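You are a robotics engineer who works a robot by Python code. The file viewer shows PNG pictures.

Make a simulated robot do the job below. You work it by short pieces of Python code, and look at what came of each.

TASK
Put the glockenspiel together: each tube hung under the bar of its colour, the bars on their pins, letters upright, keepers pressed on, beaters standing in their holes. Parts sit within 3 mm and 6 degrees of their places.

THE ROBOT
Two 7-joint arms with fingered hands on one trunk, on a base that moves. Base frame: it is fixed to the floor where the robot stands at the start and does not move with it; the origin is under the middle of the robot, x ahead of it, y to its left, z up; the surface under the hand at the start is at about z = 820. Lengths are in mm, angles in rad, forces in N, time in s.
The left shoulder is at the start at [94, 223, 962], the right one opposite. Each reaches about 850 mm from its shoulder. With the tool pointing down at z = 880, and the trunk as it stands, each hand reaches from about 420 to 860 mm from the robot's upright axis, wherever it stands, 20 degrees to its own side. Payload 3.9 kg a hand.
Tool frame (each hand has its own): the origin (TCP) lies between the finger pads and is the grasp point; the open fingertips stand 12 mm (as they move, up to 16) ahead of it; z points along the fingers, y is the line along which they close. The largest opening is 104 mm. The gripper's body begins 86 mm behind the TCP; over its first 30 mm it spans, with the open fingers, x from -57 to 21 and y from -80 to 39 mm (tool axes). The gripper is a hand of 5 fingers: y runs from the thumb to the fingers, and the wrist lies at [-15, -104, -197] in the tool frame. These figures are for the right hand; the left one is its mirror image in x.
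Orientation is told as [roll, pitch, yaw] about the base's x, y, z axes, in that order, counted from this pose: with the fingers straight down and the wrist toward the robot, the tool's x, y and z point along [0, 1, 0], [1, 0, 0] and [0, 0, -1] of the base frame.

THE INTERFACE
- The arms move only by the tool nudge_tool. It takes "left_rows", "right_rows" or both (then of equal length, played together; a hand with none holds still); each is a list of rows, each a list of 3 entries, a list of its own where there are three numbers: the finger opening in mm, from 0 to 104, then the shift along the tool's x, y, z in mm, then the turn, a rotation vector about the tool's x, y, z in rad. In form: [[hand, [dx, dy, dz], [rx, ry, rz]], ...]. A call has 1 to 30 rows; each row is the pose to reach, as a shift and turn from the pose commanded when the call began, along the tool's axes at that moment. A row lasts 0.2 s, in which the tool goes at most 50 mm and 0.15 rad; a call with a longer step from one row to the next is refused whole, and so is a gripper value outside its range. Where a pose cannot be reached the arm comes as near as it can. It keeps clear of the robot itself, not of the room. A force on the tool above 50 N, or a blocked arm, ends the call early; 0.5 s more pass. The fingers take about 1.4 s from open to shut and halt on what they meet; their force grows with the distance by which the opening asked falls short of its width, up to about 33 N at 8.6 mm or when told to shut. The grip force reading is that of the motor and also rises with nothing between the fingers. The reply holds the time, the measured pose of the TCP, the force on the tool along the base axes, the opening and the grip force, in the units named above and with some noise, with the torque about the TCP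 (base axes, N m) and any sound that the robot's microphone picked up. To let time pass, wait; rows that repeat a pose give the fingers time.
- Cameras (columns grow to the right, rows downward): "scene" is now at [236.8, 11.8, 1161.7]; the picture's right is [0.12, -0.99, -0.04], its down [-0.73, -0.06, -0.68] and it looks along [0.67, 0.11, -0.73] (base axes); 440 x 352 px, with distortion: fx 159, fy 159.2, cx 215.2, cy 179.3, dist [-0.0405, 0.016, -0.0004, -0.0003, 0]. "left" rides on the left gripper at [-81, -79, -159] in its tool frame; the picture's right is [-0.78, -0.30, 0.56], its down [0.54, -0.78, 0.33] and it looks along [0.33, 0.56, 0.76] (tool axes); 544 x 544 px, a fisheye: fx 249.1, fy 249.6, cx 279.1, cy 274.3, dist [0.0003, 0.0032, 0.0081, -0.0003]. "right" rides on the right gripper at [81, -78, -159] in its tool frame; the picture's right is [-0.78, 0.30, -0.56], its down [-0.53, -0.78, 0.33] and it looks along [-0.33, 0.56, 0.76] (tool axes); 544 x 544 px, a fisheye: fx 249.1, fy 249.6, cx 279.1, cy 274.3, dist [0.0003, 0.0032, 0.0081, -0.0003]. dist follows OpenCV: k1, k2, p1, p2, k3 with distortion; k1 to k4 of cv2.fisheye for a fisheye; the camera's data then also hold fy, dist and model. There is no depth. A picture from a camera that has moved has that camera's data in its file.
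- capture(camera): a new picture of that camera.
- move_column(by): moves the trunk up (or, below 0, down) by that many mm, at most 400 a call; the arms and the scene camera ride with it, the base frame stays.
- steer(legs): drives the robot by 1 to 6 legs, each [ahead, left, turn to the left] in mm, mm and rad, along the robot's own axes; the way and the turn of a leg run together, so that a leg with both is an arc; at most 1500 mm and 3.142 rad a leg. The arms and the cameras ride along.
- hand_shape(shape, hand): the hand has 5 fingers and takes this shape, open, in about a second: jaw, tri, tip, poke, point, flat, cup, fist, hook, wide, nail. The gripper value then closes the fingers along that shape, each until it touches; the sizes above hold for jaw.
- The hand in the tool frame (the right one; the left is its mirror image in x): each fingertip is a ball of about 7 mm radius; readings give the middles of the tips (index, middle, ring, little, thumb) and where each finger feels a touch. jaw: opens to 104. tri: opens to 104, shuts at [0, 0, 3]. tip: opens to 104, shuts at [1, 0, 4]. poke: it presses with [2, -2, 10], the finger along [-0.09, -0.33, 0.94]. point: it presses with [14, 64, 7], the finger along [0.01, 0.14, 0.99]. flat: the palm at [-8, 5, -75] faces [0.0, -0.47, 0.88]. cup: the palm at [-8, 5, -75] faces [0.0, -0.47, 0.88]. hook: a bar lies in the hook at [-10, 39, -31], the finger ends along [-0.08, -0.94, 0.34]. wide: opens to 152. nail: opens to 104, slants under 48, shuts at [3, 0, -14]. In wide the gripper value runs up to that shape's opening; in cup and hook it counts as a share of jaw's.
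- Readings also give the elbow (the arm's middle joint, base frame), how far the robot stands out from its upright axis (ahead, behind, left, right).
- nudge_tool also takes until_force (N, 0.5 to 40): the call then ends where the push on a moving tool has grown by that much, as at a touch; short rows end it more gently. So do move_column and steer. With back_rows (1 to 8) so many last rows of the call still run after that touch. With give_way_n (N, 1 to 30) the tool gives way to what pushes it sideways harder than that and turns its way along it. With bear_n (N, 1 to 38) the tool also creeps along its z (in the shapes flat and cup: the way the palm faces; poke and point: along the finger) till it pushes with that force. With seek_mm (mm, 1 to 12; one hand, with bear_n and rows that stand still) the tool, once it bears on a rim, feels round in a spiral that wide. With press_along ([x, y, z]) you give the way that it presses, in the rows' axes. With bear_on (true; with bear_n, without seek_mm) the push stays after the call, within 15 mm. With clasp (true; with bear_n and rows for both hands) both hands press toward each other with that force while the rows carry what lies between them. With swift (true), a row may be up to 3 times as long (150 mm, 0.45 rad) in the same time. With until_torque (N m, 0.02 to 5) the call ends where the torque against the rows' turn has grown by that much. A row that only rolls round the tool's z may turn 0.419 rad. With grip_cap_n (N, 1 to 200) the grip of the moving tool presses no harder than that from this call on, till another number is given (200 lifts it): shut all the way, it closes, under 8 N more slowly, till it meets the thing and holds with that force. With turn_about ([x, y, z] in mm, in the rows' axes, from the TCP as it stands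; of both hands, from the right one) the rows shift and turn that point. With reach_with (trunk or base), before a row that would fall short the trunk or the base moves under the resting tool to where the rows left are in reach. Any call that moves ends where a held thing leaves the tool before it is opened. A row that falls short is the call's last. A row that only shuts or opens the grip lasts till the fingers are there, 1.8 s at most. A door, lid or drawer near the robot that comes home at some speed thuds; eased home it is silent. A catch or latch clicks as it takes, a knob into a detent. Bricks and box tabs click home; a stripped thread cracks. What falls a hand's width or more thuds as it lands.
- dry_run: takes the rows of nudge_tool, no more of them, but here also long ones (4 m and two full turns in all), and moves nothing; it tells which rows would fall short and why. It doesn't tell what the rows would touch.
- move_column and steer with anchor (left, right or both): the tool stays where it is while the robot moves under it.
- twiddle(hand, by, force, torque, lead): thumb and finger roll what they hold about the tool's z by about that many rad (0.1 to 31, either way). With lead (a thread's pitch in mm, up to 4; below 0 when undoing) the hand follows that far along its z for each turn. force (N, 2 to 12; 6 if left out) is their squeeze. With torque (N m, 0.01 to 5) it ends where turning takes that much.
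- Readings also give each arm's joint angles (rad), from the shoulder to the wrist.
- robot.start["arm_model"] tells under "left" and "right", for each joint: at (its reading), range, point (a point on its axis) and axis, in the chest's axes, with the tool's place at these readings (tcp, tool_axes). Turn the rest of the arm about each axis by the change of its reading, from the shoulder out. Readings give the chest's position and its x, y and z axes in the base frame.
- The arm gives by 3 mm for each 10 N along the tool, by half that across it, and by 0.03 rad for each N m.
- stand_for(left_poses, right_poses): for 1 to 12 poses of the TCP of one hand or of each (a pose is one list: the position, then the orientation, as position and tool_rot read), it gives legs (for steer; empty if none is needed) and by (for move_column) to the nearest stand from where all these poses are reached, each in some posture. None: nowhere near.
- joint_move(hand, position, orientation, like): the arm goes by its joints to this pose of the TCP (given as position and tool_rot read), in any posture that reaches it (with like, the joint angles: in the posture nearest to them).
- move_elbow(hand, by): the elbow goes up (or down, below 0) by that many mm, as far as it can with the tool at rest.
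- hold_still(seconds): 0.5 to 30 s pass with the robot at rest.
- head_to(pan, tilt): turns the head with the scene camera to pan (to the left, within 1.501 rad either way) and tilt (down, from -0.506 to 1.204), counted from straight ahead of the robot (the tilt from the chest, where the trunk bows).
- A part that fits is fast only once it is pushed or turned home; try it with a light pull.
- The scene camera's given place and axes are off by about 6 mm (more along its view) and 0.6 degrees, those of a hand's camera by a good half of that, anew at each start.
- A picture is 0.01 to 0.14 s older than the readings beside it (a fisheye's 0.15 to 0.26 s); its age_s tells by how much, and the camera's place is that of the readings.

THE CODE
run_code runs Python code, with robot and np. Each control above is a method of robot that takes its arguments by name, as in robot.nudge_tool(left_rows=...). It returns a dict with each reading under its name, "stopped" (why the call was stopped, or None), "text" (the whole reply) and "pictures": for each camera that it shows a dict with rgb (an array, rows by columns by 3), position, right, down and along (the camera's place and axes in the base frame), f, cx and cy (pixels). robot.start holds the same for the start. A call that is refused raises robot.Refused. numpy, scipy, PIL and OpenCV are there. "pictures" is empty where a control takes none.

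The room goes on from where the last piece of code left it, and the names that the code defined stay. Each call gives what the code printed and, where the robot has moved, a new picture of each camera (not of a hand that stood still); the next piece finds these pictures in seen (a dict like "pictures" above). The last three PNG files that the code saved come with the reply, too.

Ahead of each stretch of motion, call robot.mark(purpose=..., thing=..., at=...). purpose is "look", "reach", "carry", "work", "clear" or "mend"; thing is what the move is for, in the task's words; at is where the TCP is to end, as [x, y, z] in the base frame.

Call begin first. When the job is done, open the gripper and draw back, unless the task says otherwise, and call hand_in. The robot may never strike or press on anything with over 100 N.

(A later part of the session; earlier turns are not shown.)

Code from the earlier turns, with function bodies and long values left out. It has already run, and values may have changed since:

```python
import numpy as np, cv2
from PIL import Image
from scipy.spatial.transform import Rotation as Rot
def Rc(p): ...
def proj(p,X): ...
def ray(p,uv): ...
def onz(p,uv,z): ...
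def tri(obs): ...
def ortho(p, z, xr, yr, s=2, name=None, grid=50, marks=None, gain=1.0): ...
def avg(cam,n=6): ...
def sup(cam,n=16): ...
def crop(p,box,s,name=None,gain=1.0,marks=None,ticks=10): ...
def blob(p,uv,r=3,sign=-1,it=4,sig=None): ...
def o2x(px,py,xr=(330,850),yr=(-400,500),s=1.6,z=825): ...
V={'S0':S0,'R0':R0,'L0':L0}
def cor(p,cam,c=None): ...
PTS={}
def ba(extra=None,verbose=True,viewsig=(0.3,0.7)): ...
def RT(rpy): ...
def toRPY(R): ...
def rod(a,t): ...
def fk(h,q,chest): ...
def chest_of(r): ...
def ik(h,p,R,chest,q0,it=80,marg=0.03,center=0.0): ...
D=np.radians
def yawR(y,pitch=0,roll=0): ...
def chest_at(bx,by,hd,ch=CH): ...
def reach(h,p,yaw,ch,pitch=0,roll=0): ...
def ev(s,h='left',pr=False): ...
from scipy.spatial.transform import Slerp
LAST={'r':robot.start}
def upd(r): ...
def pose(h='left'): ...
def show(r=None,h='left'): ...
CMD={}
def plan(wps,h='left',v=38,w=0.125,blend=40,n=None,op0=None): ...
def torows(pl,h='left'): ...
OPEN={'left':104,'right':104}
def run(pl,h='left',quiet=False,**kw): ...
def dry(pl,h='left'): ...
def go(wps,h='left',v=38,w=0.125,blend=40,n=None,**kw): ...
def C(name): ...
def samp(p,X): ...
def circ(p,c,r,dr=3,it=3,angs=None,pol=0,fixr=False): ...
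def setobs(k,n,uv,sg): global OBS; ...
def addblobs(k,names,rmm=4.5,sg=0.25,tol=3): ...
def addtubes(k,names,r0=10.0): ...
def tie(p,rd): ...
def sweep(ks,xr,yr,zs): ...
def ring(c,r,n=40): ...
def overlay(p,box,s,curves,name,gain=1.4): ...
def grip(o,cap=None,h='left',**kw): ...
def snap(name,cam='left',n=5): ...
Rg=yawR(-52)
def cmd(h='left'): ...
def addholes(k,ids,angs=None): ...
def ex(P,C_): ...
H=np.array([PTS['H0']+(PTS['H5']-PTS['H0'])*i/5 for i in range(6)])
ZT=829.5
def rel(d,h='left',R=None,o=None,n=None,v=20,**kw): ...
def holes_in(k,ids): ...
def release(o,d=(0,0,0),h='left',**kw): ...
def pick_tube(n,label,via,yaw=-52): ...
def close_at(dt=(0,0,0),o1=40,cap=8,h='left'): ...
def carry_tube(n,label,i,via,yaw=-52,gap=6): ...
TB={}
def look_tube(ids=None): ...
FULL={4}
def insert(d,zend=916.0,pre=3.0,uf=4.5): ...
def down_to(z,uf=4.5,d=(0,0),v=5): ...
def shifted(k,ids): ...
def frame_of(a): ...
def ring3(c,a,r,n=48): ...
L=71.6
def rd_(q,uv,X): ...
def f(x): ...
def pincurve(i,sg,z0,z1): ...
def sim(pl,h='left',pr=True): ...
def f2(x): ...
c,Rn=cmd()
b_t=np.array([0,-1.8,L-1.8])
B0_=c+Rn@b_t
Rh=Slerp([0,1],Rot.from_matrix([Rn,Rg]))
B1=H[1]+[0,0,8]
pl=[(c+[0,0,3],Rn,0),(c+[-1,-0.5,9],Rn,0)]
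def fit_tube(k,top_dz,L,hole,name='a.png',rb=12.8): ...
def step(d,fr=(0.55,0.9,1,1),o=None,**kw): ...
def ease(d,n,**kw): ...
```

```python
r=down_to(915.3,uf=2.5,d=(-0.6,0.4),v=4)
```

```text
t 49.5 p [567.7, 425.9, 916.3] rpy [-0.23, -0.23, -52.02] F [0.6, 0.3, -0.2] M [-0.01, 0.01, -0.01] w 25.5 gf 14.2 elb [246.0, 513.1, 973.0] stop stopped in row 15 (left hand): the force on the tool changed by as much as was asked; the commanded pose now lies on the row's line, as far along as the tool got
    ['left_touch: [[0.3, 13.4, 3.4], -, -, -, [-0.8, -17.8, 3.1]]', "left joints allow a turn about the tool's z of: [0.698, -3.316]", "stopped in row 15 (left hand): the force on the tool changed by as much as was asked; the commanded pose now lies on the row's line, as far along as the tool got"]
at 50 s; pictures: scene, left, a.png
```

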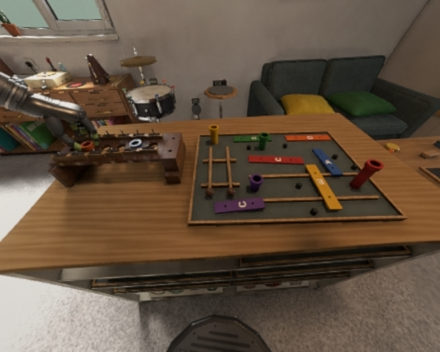

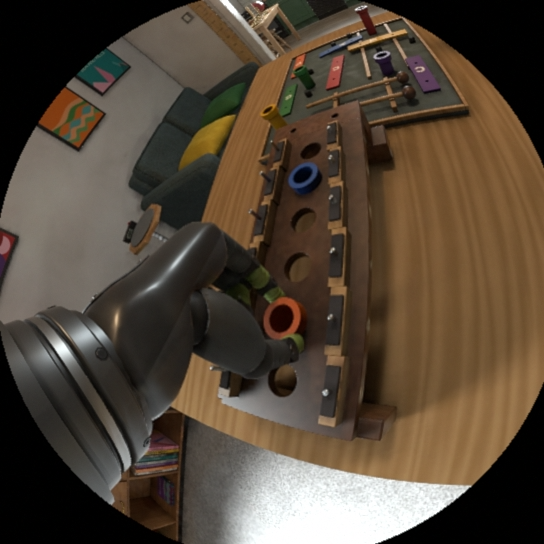

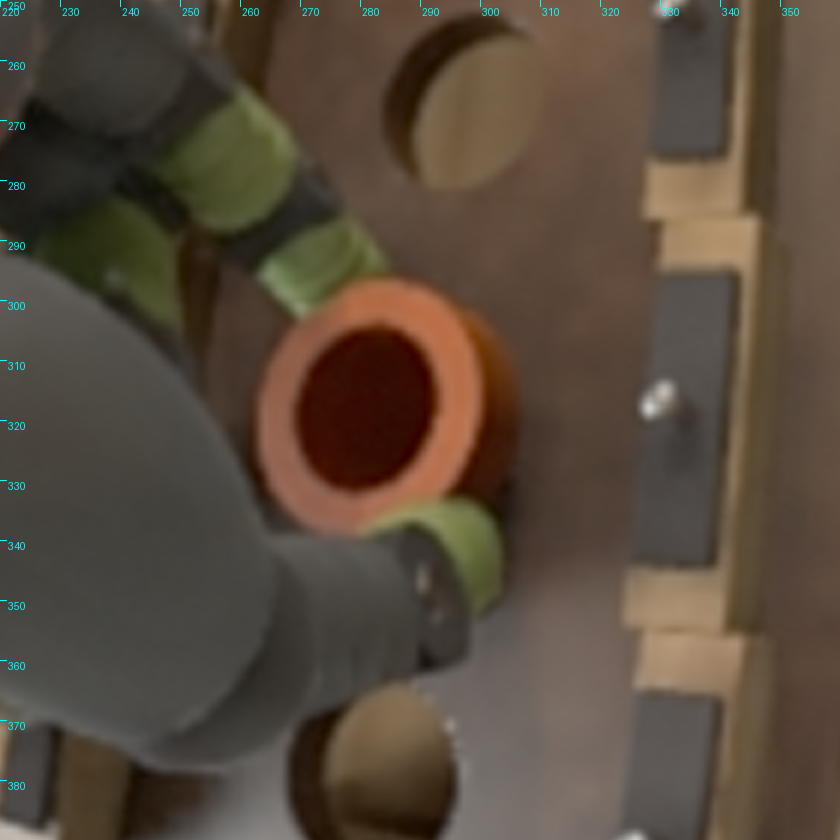

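```python
def run(pl,h='left',quiet=False,**kw):
    for i in range(0,len(pl),30):
        part=pl[i:i+30]; c0=cmd(h)
        r=upd(robot.nudge_tool(**{h+'_rows':torows(part,h)},**kw)); OPEN[h]=part[-1][2]
        if any(k in kw for k in ['give_way_n','seek_mm']): CMD[h]=(pose(h)[0],part[-1][1])
        elif 'bear_n' in kw:
            z=part[-1][1][:,2]; CMD[h]=(part[-1][0]+z*((pose(h)[0]-part[-1][0])@z),part[-1][1])
        elif r['stopped']:
            P=pose(h)[0]; pts=[c0[0]]+[a[0] for a in part]; best=None
            for j in range(len(part)):
                a,b=pts[j],pts[j+1]; t=np.clip((P-a)@(b-a)/max((b-a)@(b-a),1e-9),0,1); x=a+t*(b-a)
                if best is None or np.linalg.norm(x-P)<best[0]: best=(np.linalg.norm(x-P),x,part[j][1],part[j][2])
            CMD[h]=(best[1],best[2] if Rot.from_matrix(best[2].T@pose(h)[1]).magnitude()<0.015 else pose(h)[1]); OPEN[h]=best[3]
        else: CMD[h]=(part[-1][0],part[-1][1])
        if not quiet: show(r,h)
        if r['stopped']: break
    return r
def show(r=None,h='left'):
    r=r or LAST['r']
    print('t',r['clock'],'p',r[h+'_position'],'rpy',np.round(np.degrees(r[h+'_tool_rot']),1).tolist(),'F',r[h+'_force'],'M',r[h+'_moment'],'w',r[h+'_grip_width'],'gf',r[h+'_grip_force'],'elb',r[h+'_elbow'],'STOP: '+r['stopped'][:110] if r['stopped'] else '')
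    ex_=[l for l in r['text'].split('\n') if not any(l.startswith(k) for k in ['clock','left_p','left_tool','left_force:','left_mom','left_grip','left_shape','left_fingertips','left_joint','left joints','right joints','left_elbow','right_','trunk','robot x','stands','chest','head','stopped'])]
    if ex_: print('   ',ex_)
cc=B1-Rg@b_t+[-1.4,-1.5,0]; cc[2]=pose()[0][2]; CMD['left']=(cc,Rg); print(cc)
robot.mark(purpose='clear',thing='orange tube',at=[567,425,965])
grip(39); FULL.add(1)
c=cmd()[0]
pick_tube('Tpur','purple tube',[(c+[0,0,60],Rg,39),((555,150,980),Rg,47)])
```

```text
[567.19 423.65 916.3 ]
t 51.1 p [567.6, 425.9, 916.1] rpy [-0.2, -0.2, -52.0] F [0.1, 1.0, 1.1] M [0.01, 0.03, -0.03] w 41.7 gf 0.0 elb [244.5, 514.6, 974.4] 
    ['left_mean force: [0.01, -0.18, 0.33]', 'left_touch: [-, -, -, -, [-4.1, -31.0, 11.9]]']
dry: every row is in reach
left fingertips at the last pose, as now bent (base frame): [[539.0, -74.0, 864.0], [526.0, -44.0, 916.0], [537.0, -32.0, 924.0], [545.0, -24.0, 930.0], [504.0, -30.0, 865.0]]
t 55.7 p [520.4, -51.4, 867.8] rpy [0.0, 0.0, -51.9] F [-0.5, -0.4, 0.8] M [0.02, 0.0, -0.01] w 45.8 gf 0.1 elb [405.6, 327.2, 992.3] 
err [-0.14  2.19 -0.22]
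tube seen [519.46 -50.41 868.82] 10.996466771544975 in tool [-0.12 -1.36 -1.02]
at 56 s; pictures: scene, left, a.png
```

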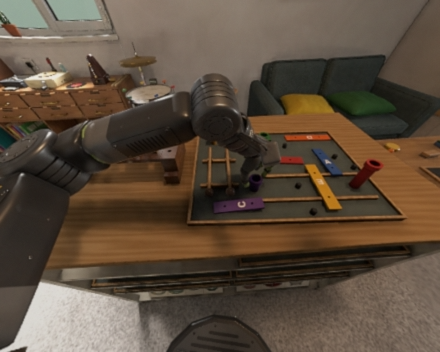

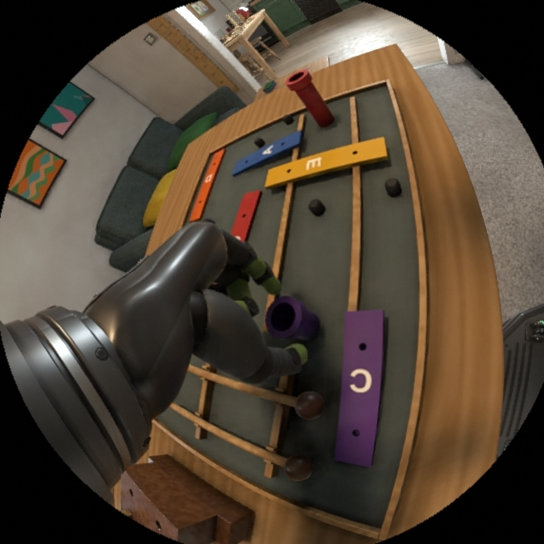

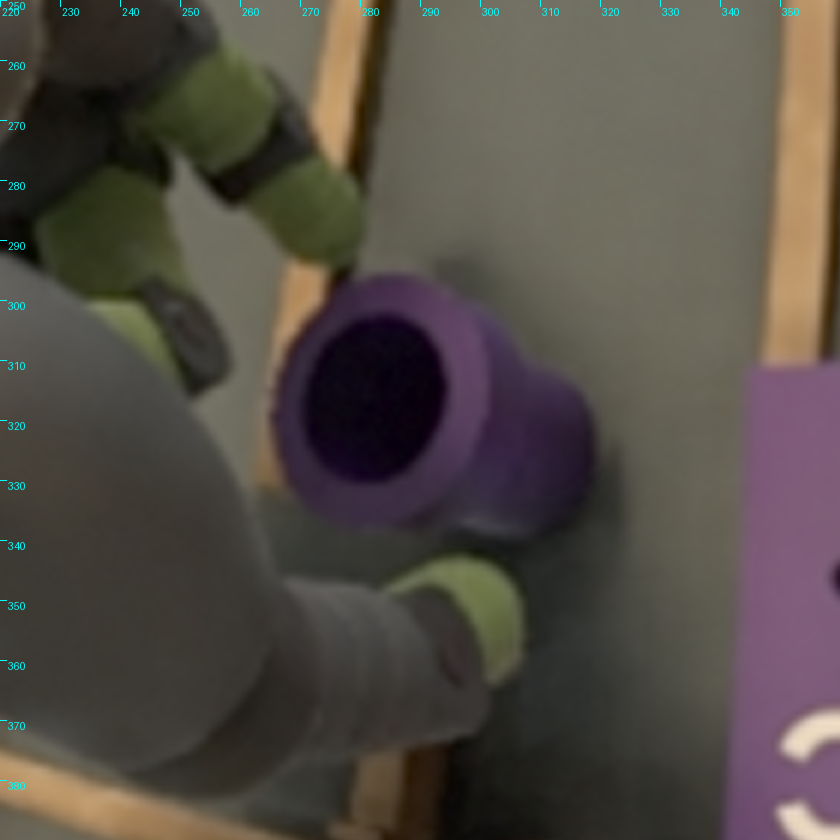

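```python
def carry_tube(n,label,i,via,yaw=-52,gap=3.5,bias=(0,0)):
    P,R=pose(); top_dz=PTS[n][2]-P[2]; L=PTS[n][2]-ZT
    p=snap('g_'+n); ct,cb=fit_tube('g_'+n,top_dz,L,H[i],'b.png')
    off=R.T@(cb+[0,0,L]-P); R2=yawR(yaw)
    tgt=H[i]+[bias[0],bias[1],L+gap]-R2@off
    robot.mark(purpose='carry',thing=label,at=(H[i]+[0,0,11]).round().tolist())
    c0,Rc0=cmd(); zc=955+L-top_dz
    wp=[(c0+[0,0,70],Rc0,0)]+[((v[0],v[1],zc),R2,0) for v in via]+[((tgt[0],tgt[1],zc),R2,0),(tgt+[0,0,5],R2,0)]
    pl=plan(wp,blend=22)+[(tgt+[0,0,1.5],R2,0),(tgt+[0,0,0.2],R2,0),(tgt,R2,0)]; d=dry(pl)
    if 'every row' not in d['text']: return
    r=run(pl); print('err',pose()[0]-tgt)
    TB.update(n=n,top_dz=top_dz,L=L,i=i)
    return look_tube()
grip(0,14)
carry_tube('Tpur','purple tube',5,[(560,110)],bias=(-0.3,-1.0))
```

```text
t 57.1 p [520.4, -51.4, 867.8] rpy [0.0, 0.1, -51.9] F [-0.3, 0.2, -0.5] M [0.02, -0.04, 0.01] w 26.9 gf 14.2 elb [405.6, 327.2, 992.3] 
    ['left_mean force: [0.03, 0.05, 0.13]', 'left_touch: [[-1.0, 16.1, 4.5], -, -, -, [-0.6, -14.9, 2.9]]']
top [519.01 -51.62 868.82] 11.0 0.14 bot [519.01 -51.57 829.5 ] 0.12 hole [593.07 240.32 903.58] d [ 74.06 291.89  74.08]
dry: every row is in reach
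left fingertips at the last pose, as now bent (base frame): [[606.0, 224.0, 941.0], [599.0, 249.0, 995.0], [610.0, 262.0, 1003.0], [618.0, 269.0, 1009.0], [582.0, 256.0, 942.0]]
t 61.2 p [593.9, 242.1, 945.4] rpy [0.0, 0.0, -51.9] F [-0.5, -0.3, -0.3] M [-0.01, 0.02, 0.0] w 26.8 gf 14.3 elb [314.7, 465.3, 990.1] 
    ['left_touch: [[-0.4, 16.3, 3.5], -, -, -, [0.3, -14.6, 3.3]]']
err [-0.26  2.62  0.02]
o_Tpur 3 [-0.94, 0.61] 13.38 0.28
top [593.08 241.2  946.42] 10.82 0.12 bot [592.72 241.44 907.1 ] 0.13 hole [592.13 240.93 903.58] d [-0.59 -0.51 -3.52]
at 61 s; pictures: scene, left, b.png, a.png
```

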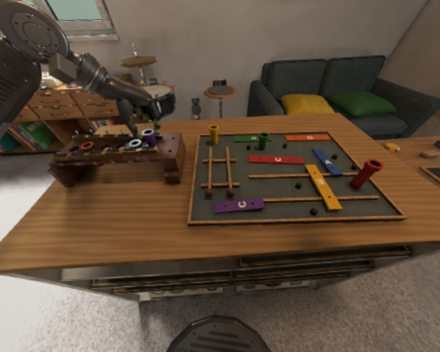

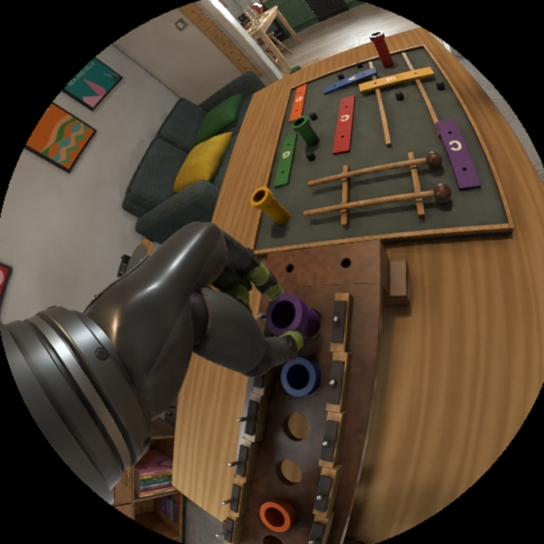

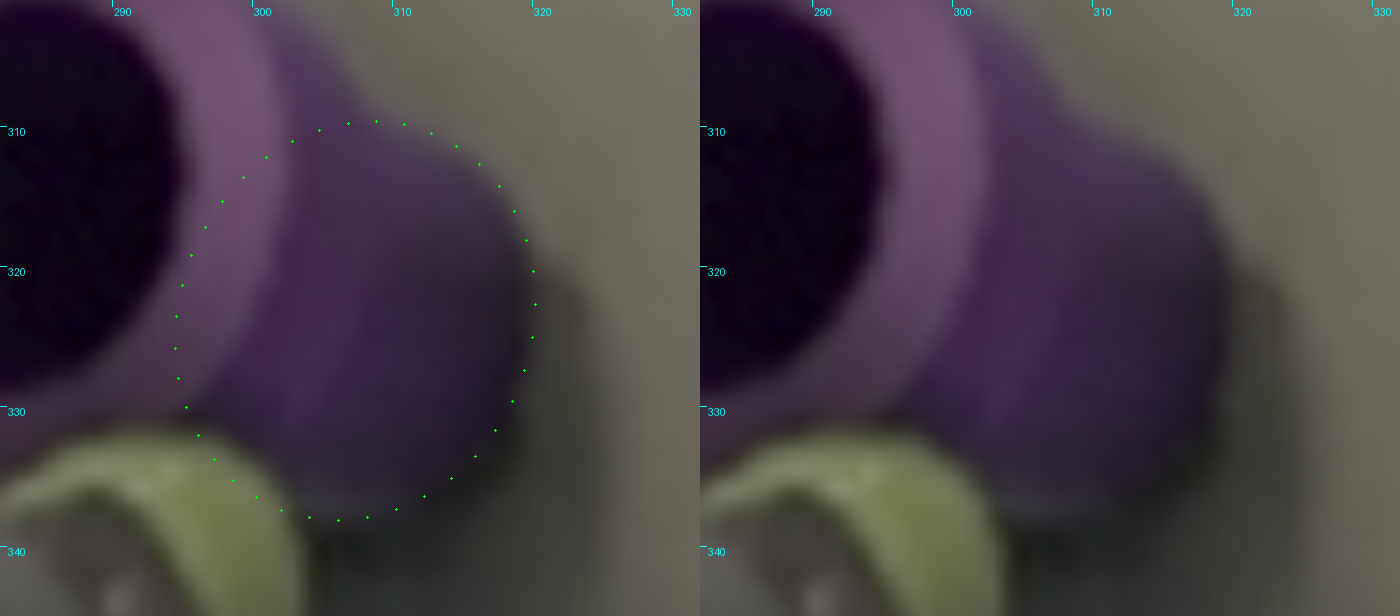

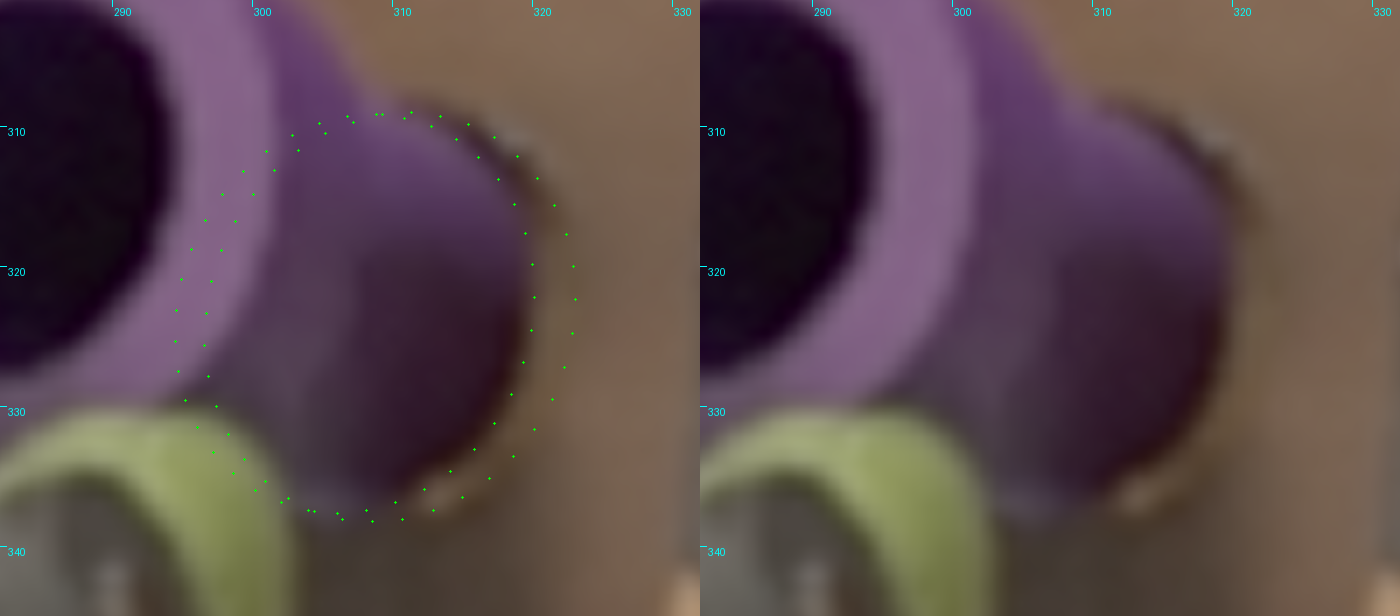

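```python
def insert(d,zend=915.3,uf=2.3):
    c,R=cmd(); P=pose()[0]; zc=zend+(c[2]-P[2]); a=c+[d[0],d[1],0]
    n=int(round(-d[2]+4)); pl=[(a+[0,0,-0.3],R,0)]+[(a+[0,0,-(j+1)],R,0) for j in range(n)]
    z=pl[-1][0][2]; m=int(np.ceil((z-zc-3)/4.5))
    pl+=[(np.array([a[0],a[1],z+(zc+3-z)*(j+1)/m]),R,0) for j in range(m)]+[(np.array([a[0],a[1],zc+k]),R,0) for k in (1.2,0)]
    r=run(pl,until_force=uf); p=snap('ins'); crop(p,(220,250,360,390),6,'b.png',1.5)
    if pose()[0][2]>zend+5: look_tube()
    return r
r=insert([-0.3,-0.9,-3.5])
```

```text
t 63.1 p [593.9, 240.6, 942.3] rpy [0.0, 0.0, -51.9] F [0.1, -0.3, -0.8] M [0.02, 0.01, 0.01] w 26.7 gf 13.9 elb [314.4, 466.4, 991.6] STOP: stopped in row 7 (left hand): the force on the tool changed by as much as was asked; the commanded pose now li
    ['left_touch: [[-0.1, 15.9, 4.4], -, -, -, [0.2, -14.8, 2.9]]']
o_Tpur 3 [-0.69, 1.29] 13.38 0.17
top [593.08 239.73 943.32] 10.83 0.11 bot [592.62 240.16 904.  ] 0.21 hole [592.38 241.6  903.58] d [-0.24  1.45 -0.42]
at 63 s; pictures: scene, b.png, a.png
```

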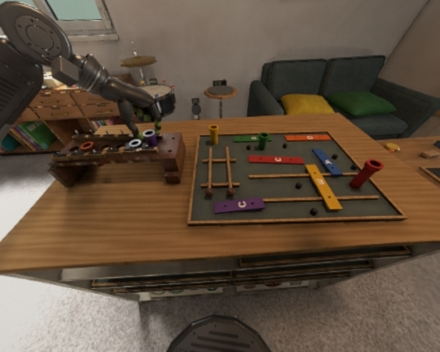

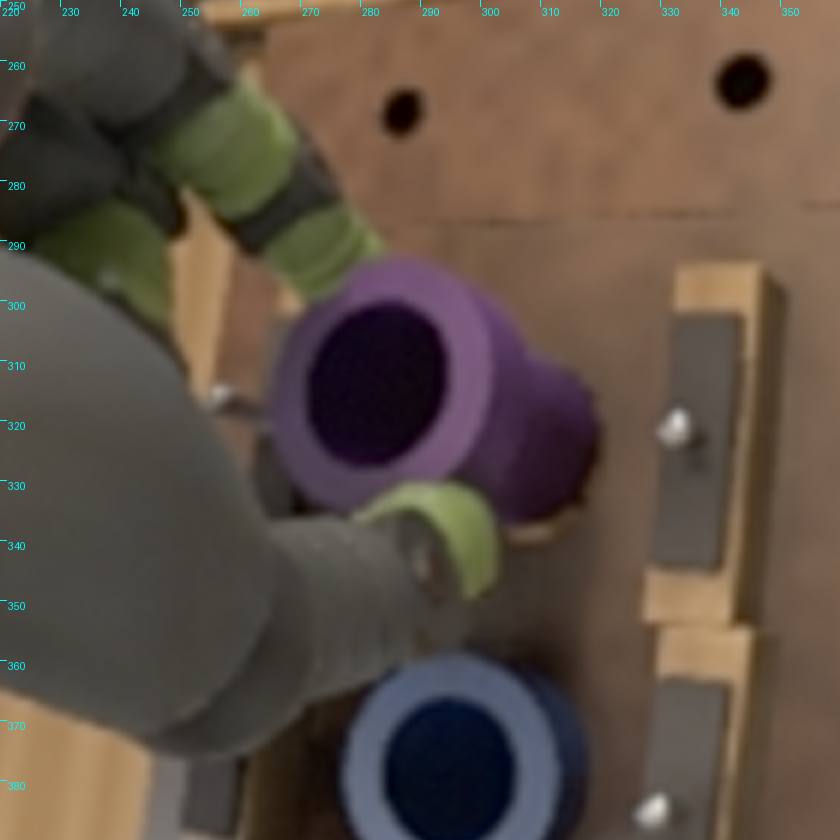

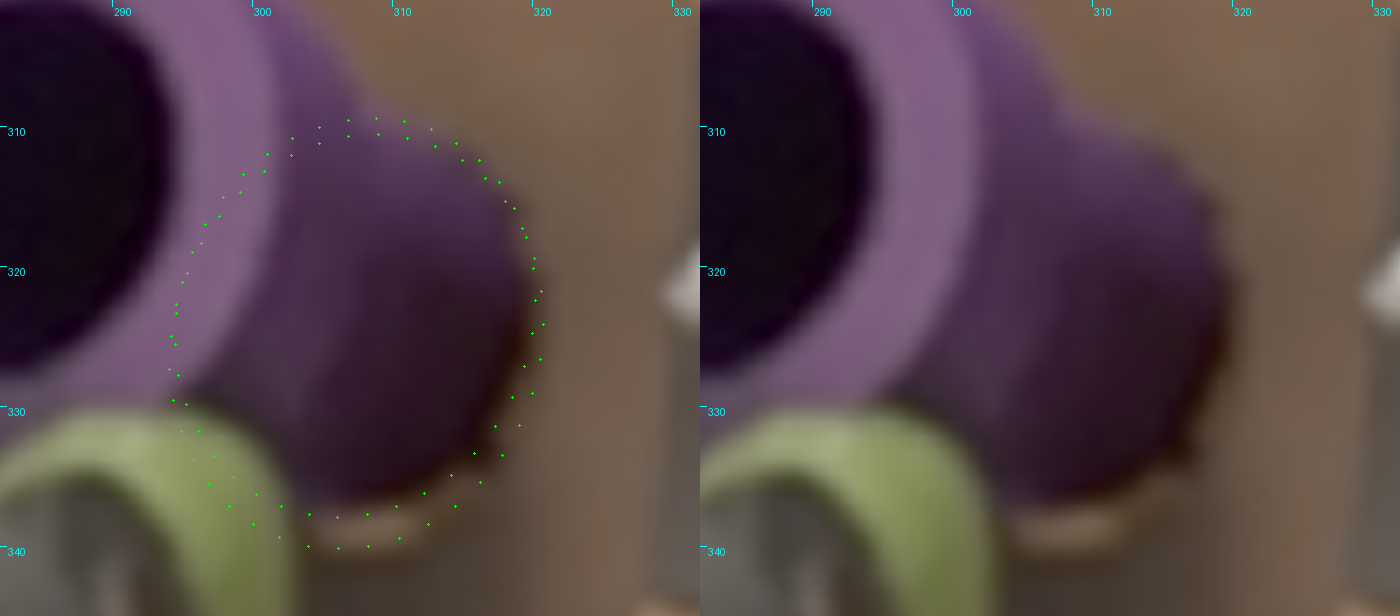

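```python
r=insert([-0.2,1.4,0])
```

```text
t 65.8 p [595.0, 241.2, 916.6] rpy [0.0, -0.1, -51.9] F [0.7, -0.8, 1.9] M [-0.01, -0.01, -0.01] w 25.1 gf 14.0 elb [310.0, 471.1, 974.1] 
    ['left_touch: [[0.8, 16.3, 4.7], -, -, -, [-0.6, -15.7, 3.1]]']
at 66 s; pictures: scene, left, b.png
```

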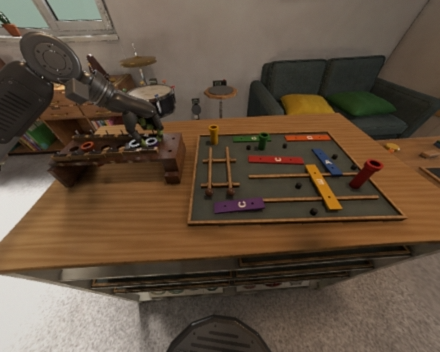

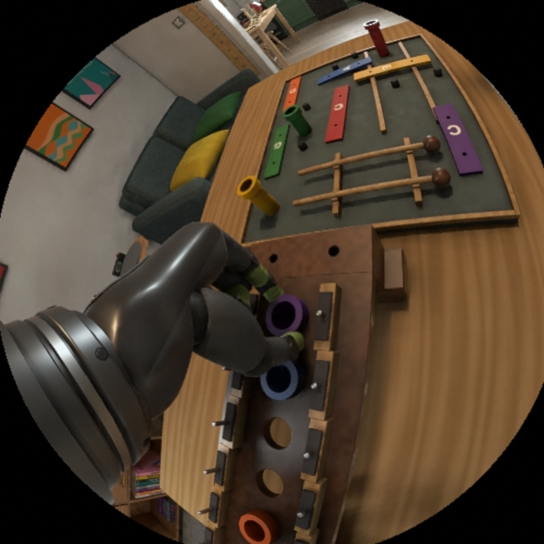

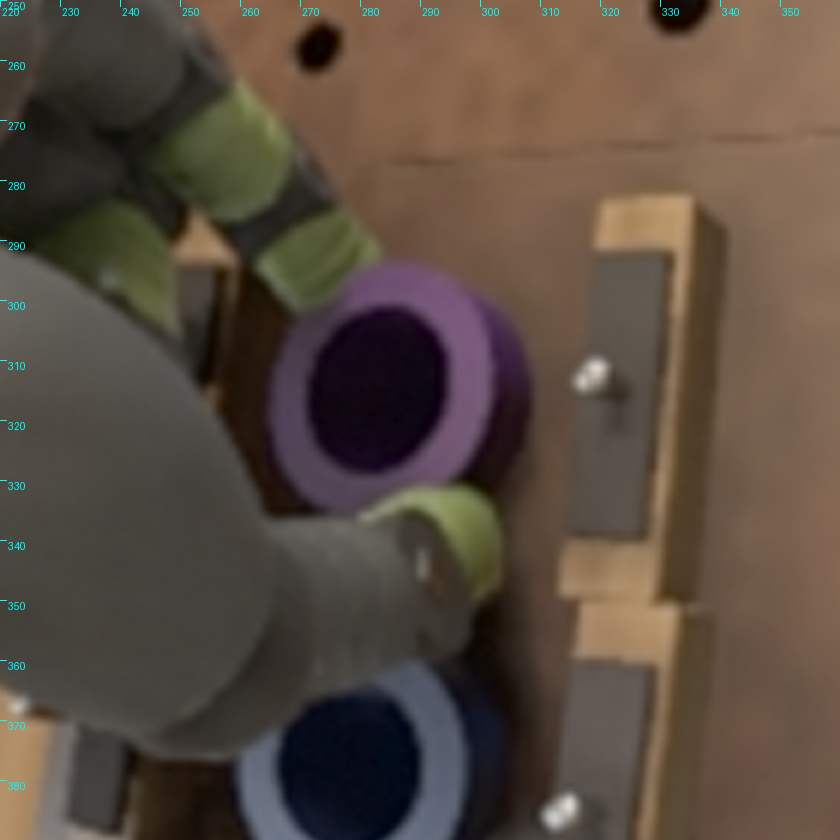

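```python
robot.mark(purpose='clear',thing='purple tube',at=[594,240,965])
grip(36); FULL.add(5)
c=cmd()[0]
pick_tube('Tyel','yellow tube',[(c+[0,0,52],Rg,37),((680,130,968),Rg,47)])
```

```text
t 67.4 p [594.8, 241.5, 916.4] rpy [0.0, 0.0, -51.9] F [0.0, 0.3, 1.9] M [0.06, 0.01, -0.07] w 35.7 gf 11.1 elb [310.0, 471.1, 974.1] 
    ['left_mean force: [-0.17, 0.01, 2.46]', 'left_touch: [-, -, -, -, [-4.4, -27.8, 11.1]]']
dry: every row is in reach
left fingertips at the last pose, as now bent (base frame): [[738.0, 63.0, 890.0], [727.0, 90.0, 944.0], [739.0, 102.0, 951.0], [747.0, 110.0, 958.0], [709.0, 100.0, 890.0]]
t 68.1 p [594.7, 241.2, 916.8] rpy [0.0, -0.1, -52.1] F [-0.7, -0.1, 3.0] M [-0.03, -0.03, -0.02] w 35.6 gf 0.0 elb [310.0, 471.1, 974.1] STOP: stopped in row 1 (left hand): the held thing left the tool; the commanded pose is now the measured one
    ['left_touch: [[-3.3, 29.9, 12.4], -, -, -, [-4.0, -31.6, 11.5]]']
err [-127.77  161.28   24.4 ]
tube seen [720.56  80.2  893.2 ] 10.71746944997224 in tool [  0.35 204.31  24.01]
at 68 s; pictures: scene, left, a.png
```

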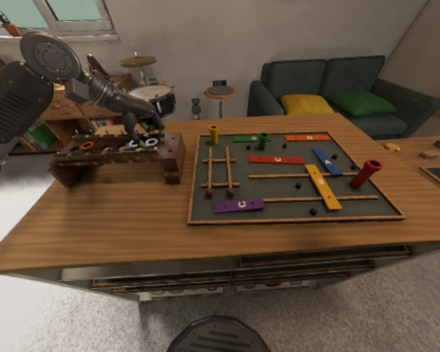

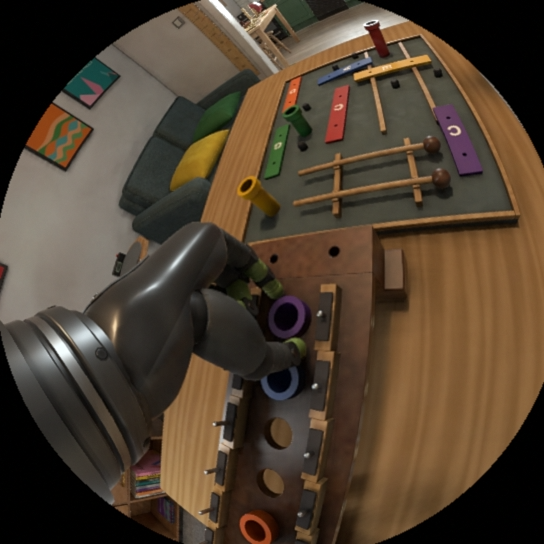

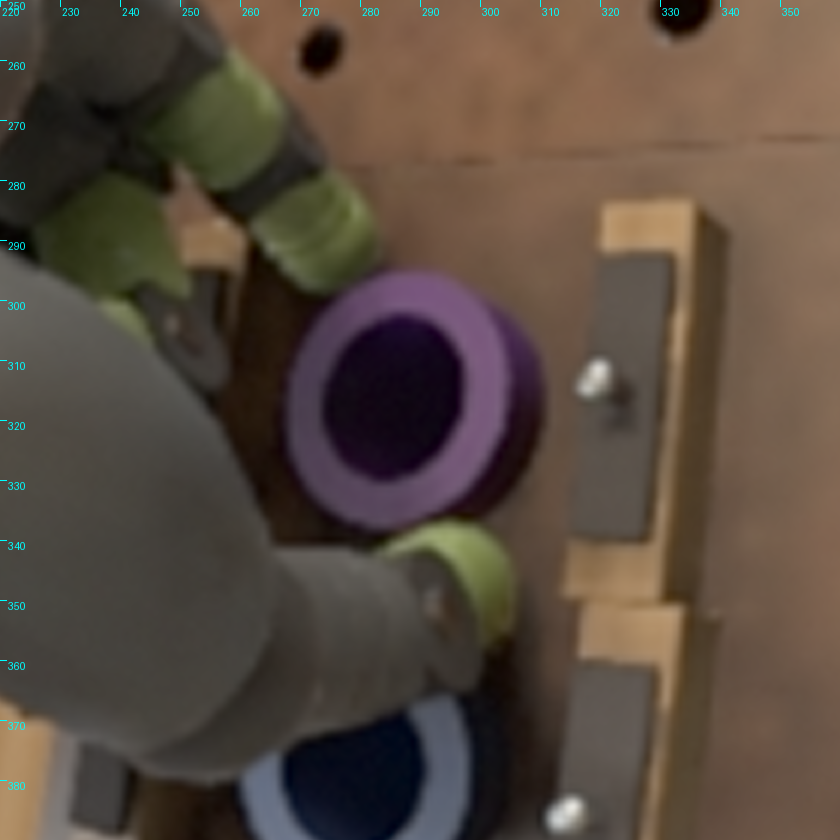

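```python
CMD['left']=pose(); c=cmd()[0]
pick_tube('Tyel','yellow tube',[(c+[0,0,52],Rg,37),((680,130,968),Rg,47)])
```

```text
dry: every row is in reach
left fingertips at the last pose, as now bent (base frame): [[739.0, 61.0, 886.0], [727.0, 89.0, 939.0], [738.0, 102.0, 947.0], [746.0, 109.0, 953.0], [706.0, 102.0, 888.0]]
t 71.3 p [723.0, 81.5, 890.7] rpy [0.0, 0.0, -51.9] F [0.5, 0.3, -0.7] M [-0.02, 0.02, 0.0] w 45.5 gf 0.1 elb [411.3, 301.8, 995.0] 
err [ 0.53  1.58 -1.7 ]
tube seen [719.98  82.89 893.2 ] 10.947375651132717 in tool [-1.51 -2.95 -2.5 ]
at 71 s; pictures: scene, left, a.png
```

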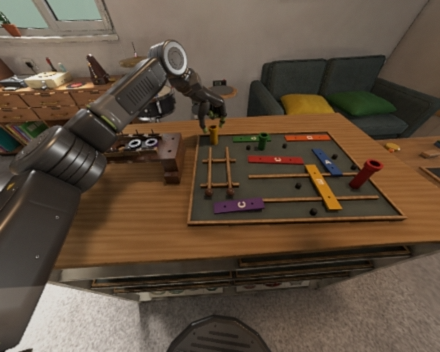

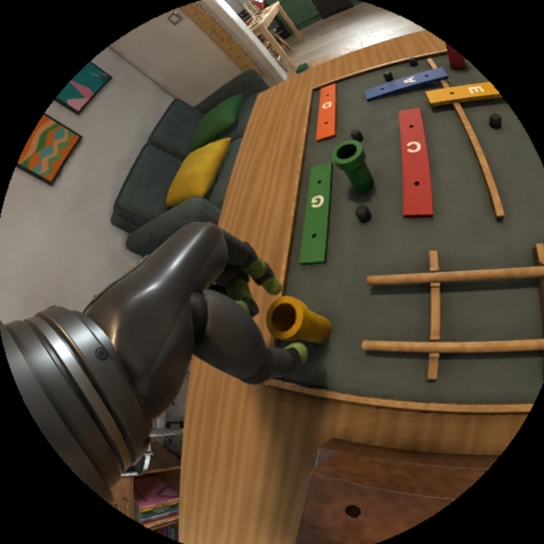

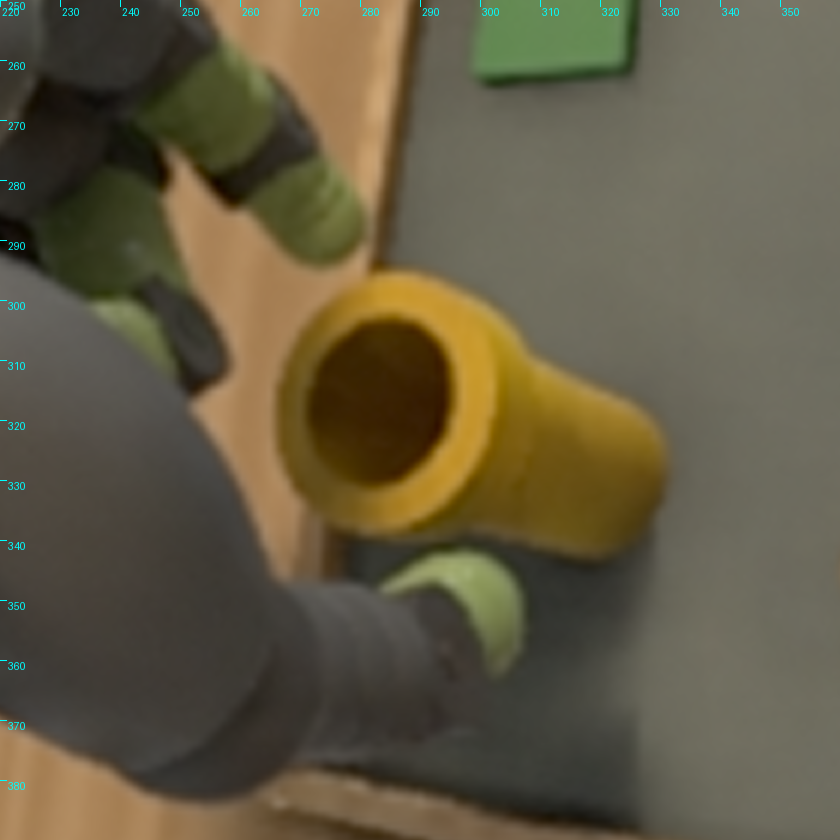

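```python
close_at((-1.2,-1.7,-1.3),o1=40,cap=14)
carry_tube('Tyel','yellow tube',2,[(660,210)],gap=2.8,bias=(-0.5,-1.0))
```

```text
t 72.9 p [721.5, 81.5, 891.2] rpy [0.0, 0.0, -51.9] F [0.5, 0.1, 0.0] M [0.02, 0.01, 0.0] w 25.0 gf 14.1 elb [412.5, 306.1, 991.8] 
    ['left_touch: [[-0.8, 14.8, 4.3], -, -, -, [-0.3, -16.1, 3.7]]']
top [719.85  82.12 893.2 ] 10.98 0.14 bot [719.69  81.19 829.5 ] 0.1 hole [573.88 380.01 903.6 ] d [-145.81  298.82   74.1 ]
dry: every row is in reach
left fingertips at the last pose, as now bent (base frame): [[586.0, 364.0, 963.0], [579.0, 388.0, 1020.0], [590.0, 401.0, 1028.0], [599.0, 407.0, 1033.0], [562.0, 396.0, 964.0]]
t 77.3 p [575.4, 378.7, 966.9] rpy [0.0, 0.0, -51.9] F [-1.0, 0.3, 0.9] M [-0.03, -0.01, 0.05] w 25.0 gf 13.6 elb [273.7, 494.1, 993.4] 
    ['left_touch: [[-1.2, 15.6, 3.7], -, -, -, [-1.6, -16.1, 3.4]]']
err [ 0.21 -0.61 -1.2 ]
o_Tyel 0 [0.69, -2.04] 13.24 0.14
o_Tyel 3 [0.45, -2.56] 13.3 0.16
top [573.5  378.84 968.9 ] 10.85 0.1 bot [573.09 378.25 905.2 ] 0.3 hole [574.45 377.71 903.6 ] d [ 1.36 -0.55 -1.6 ]
at 77 s; pictures: scene, left, b.png, a.png
```

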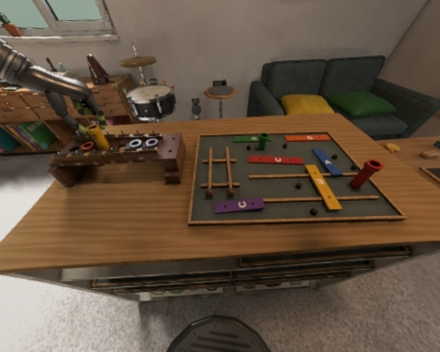

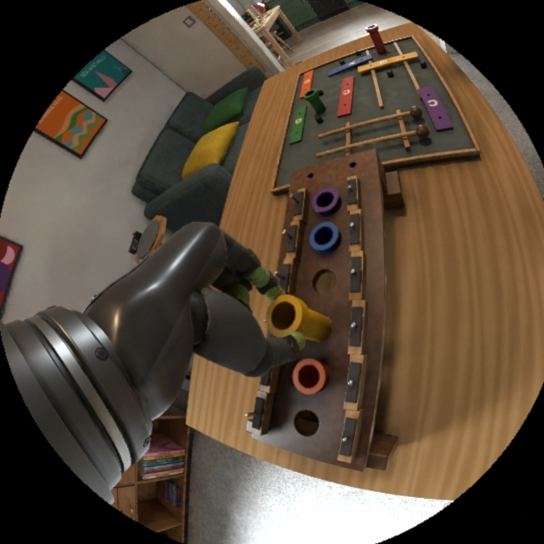

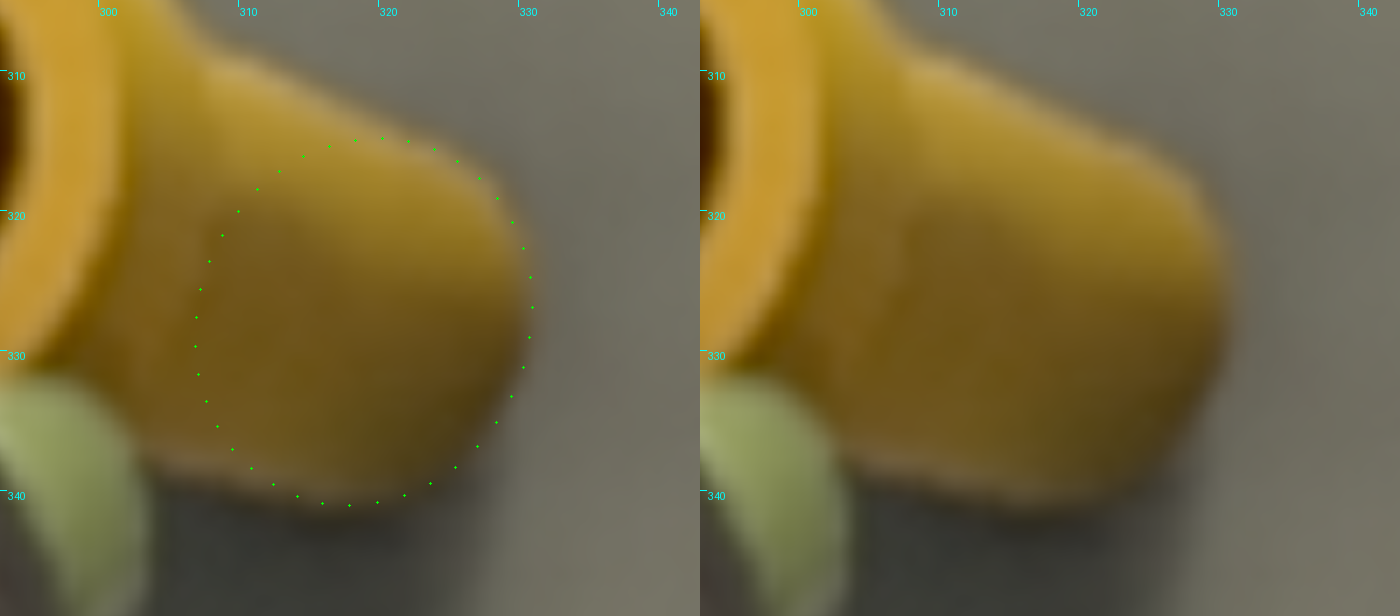

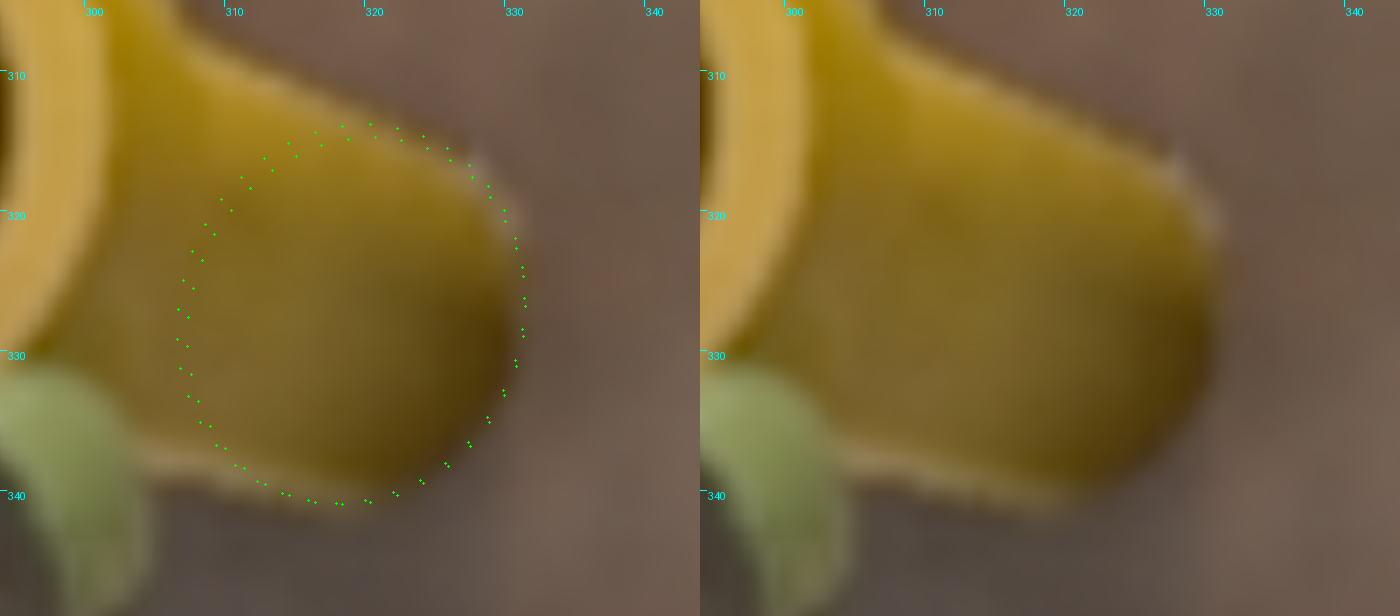

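```python
r=insert([0.7,0.0,-1.6],zend=916.5)
```

```text
t 81.5 p [573.9, 381.2, 917.5] rpy [0.0, 0.0, -51.9] F [0.3, 0.3, 0.5] M [0.02, 0.01, 0.02] w 25.0 gf 13.6 elb [256.5, 509.2, 969.8] 
    ['left_touch: [[-0.7, 15.3, 3.1], -, -, -, [-0.7, -16.0, 3.4]]']
at 82 s; pictures: scene, left, b.png
```

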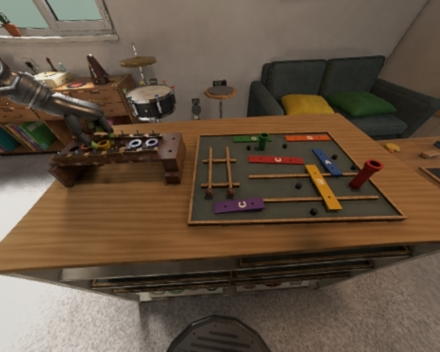

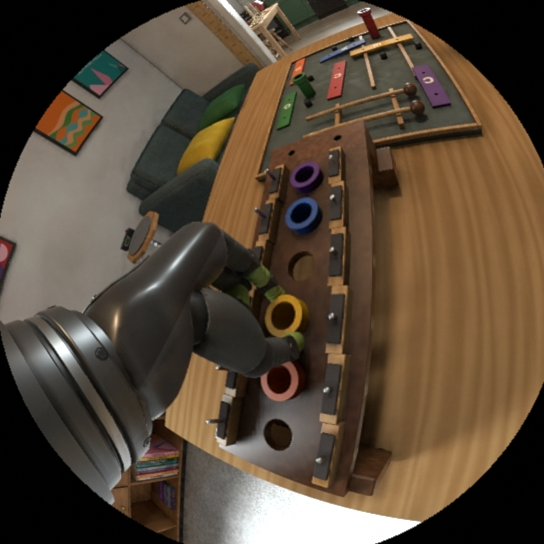

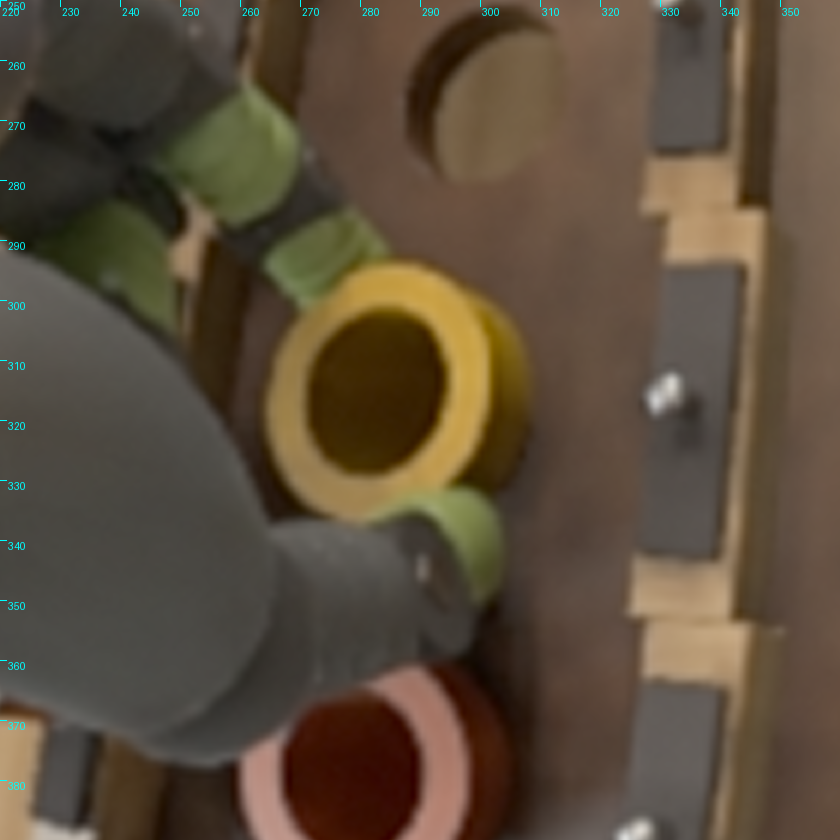

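```python
robot.mark(purpose='clear',thing='yellow tube',at=[574,380,965])
grip(38); FULL.add(2)
c=cmd()[0]
pick_tube('Tgrn','green tube',[(c+[0,0,55],Rg,38),((640,130,975),yawR(-42),47)],yaw=-32)
```

```text
t 83.1 p [573.8, 381.1, 917.6] rpy [0.0, 0.0, -51.9] F [-0.6, -0.4, -0.6] M [-0.04, 0.0, -0.01] w 36.8 gf 0.2 elb [256.5, 509.2, 969.8] 
    ['left_mean force: [-0.21, -0.08, -0.17]']
dry: every row is in reach
left fingertips at the last pose, as now bent (base frame): [[726.0, -99.0, 876.0], [705.0, -77.0, 928.0], [712.0, -61.0, 937.0], [716.0, -51.0, 943.0], [681.0, -71.0, 877.0]]
t 87.8 p [701.7, -83.8, 880.8] rpy [0.2, 0.3, -31.7] F [-0.1, -0.1, 0.0] M [0.04, 0.02, 0.02] w 44.3 gf 0.0 elb [416.9, 201.2, 1017.0] 
err [-1.21  2.68 -1.2 ]
tube seen [700.07 -83.98 882.8 ] 11.017128649306239 in tool [-1.01 -1.3  -1.99]
at 88 s; pictures: scene, left, a.png
```

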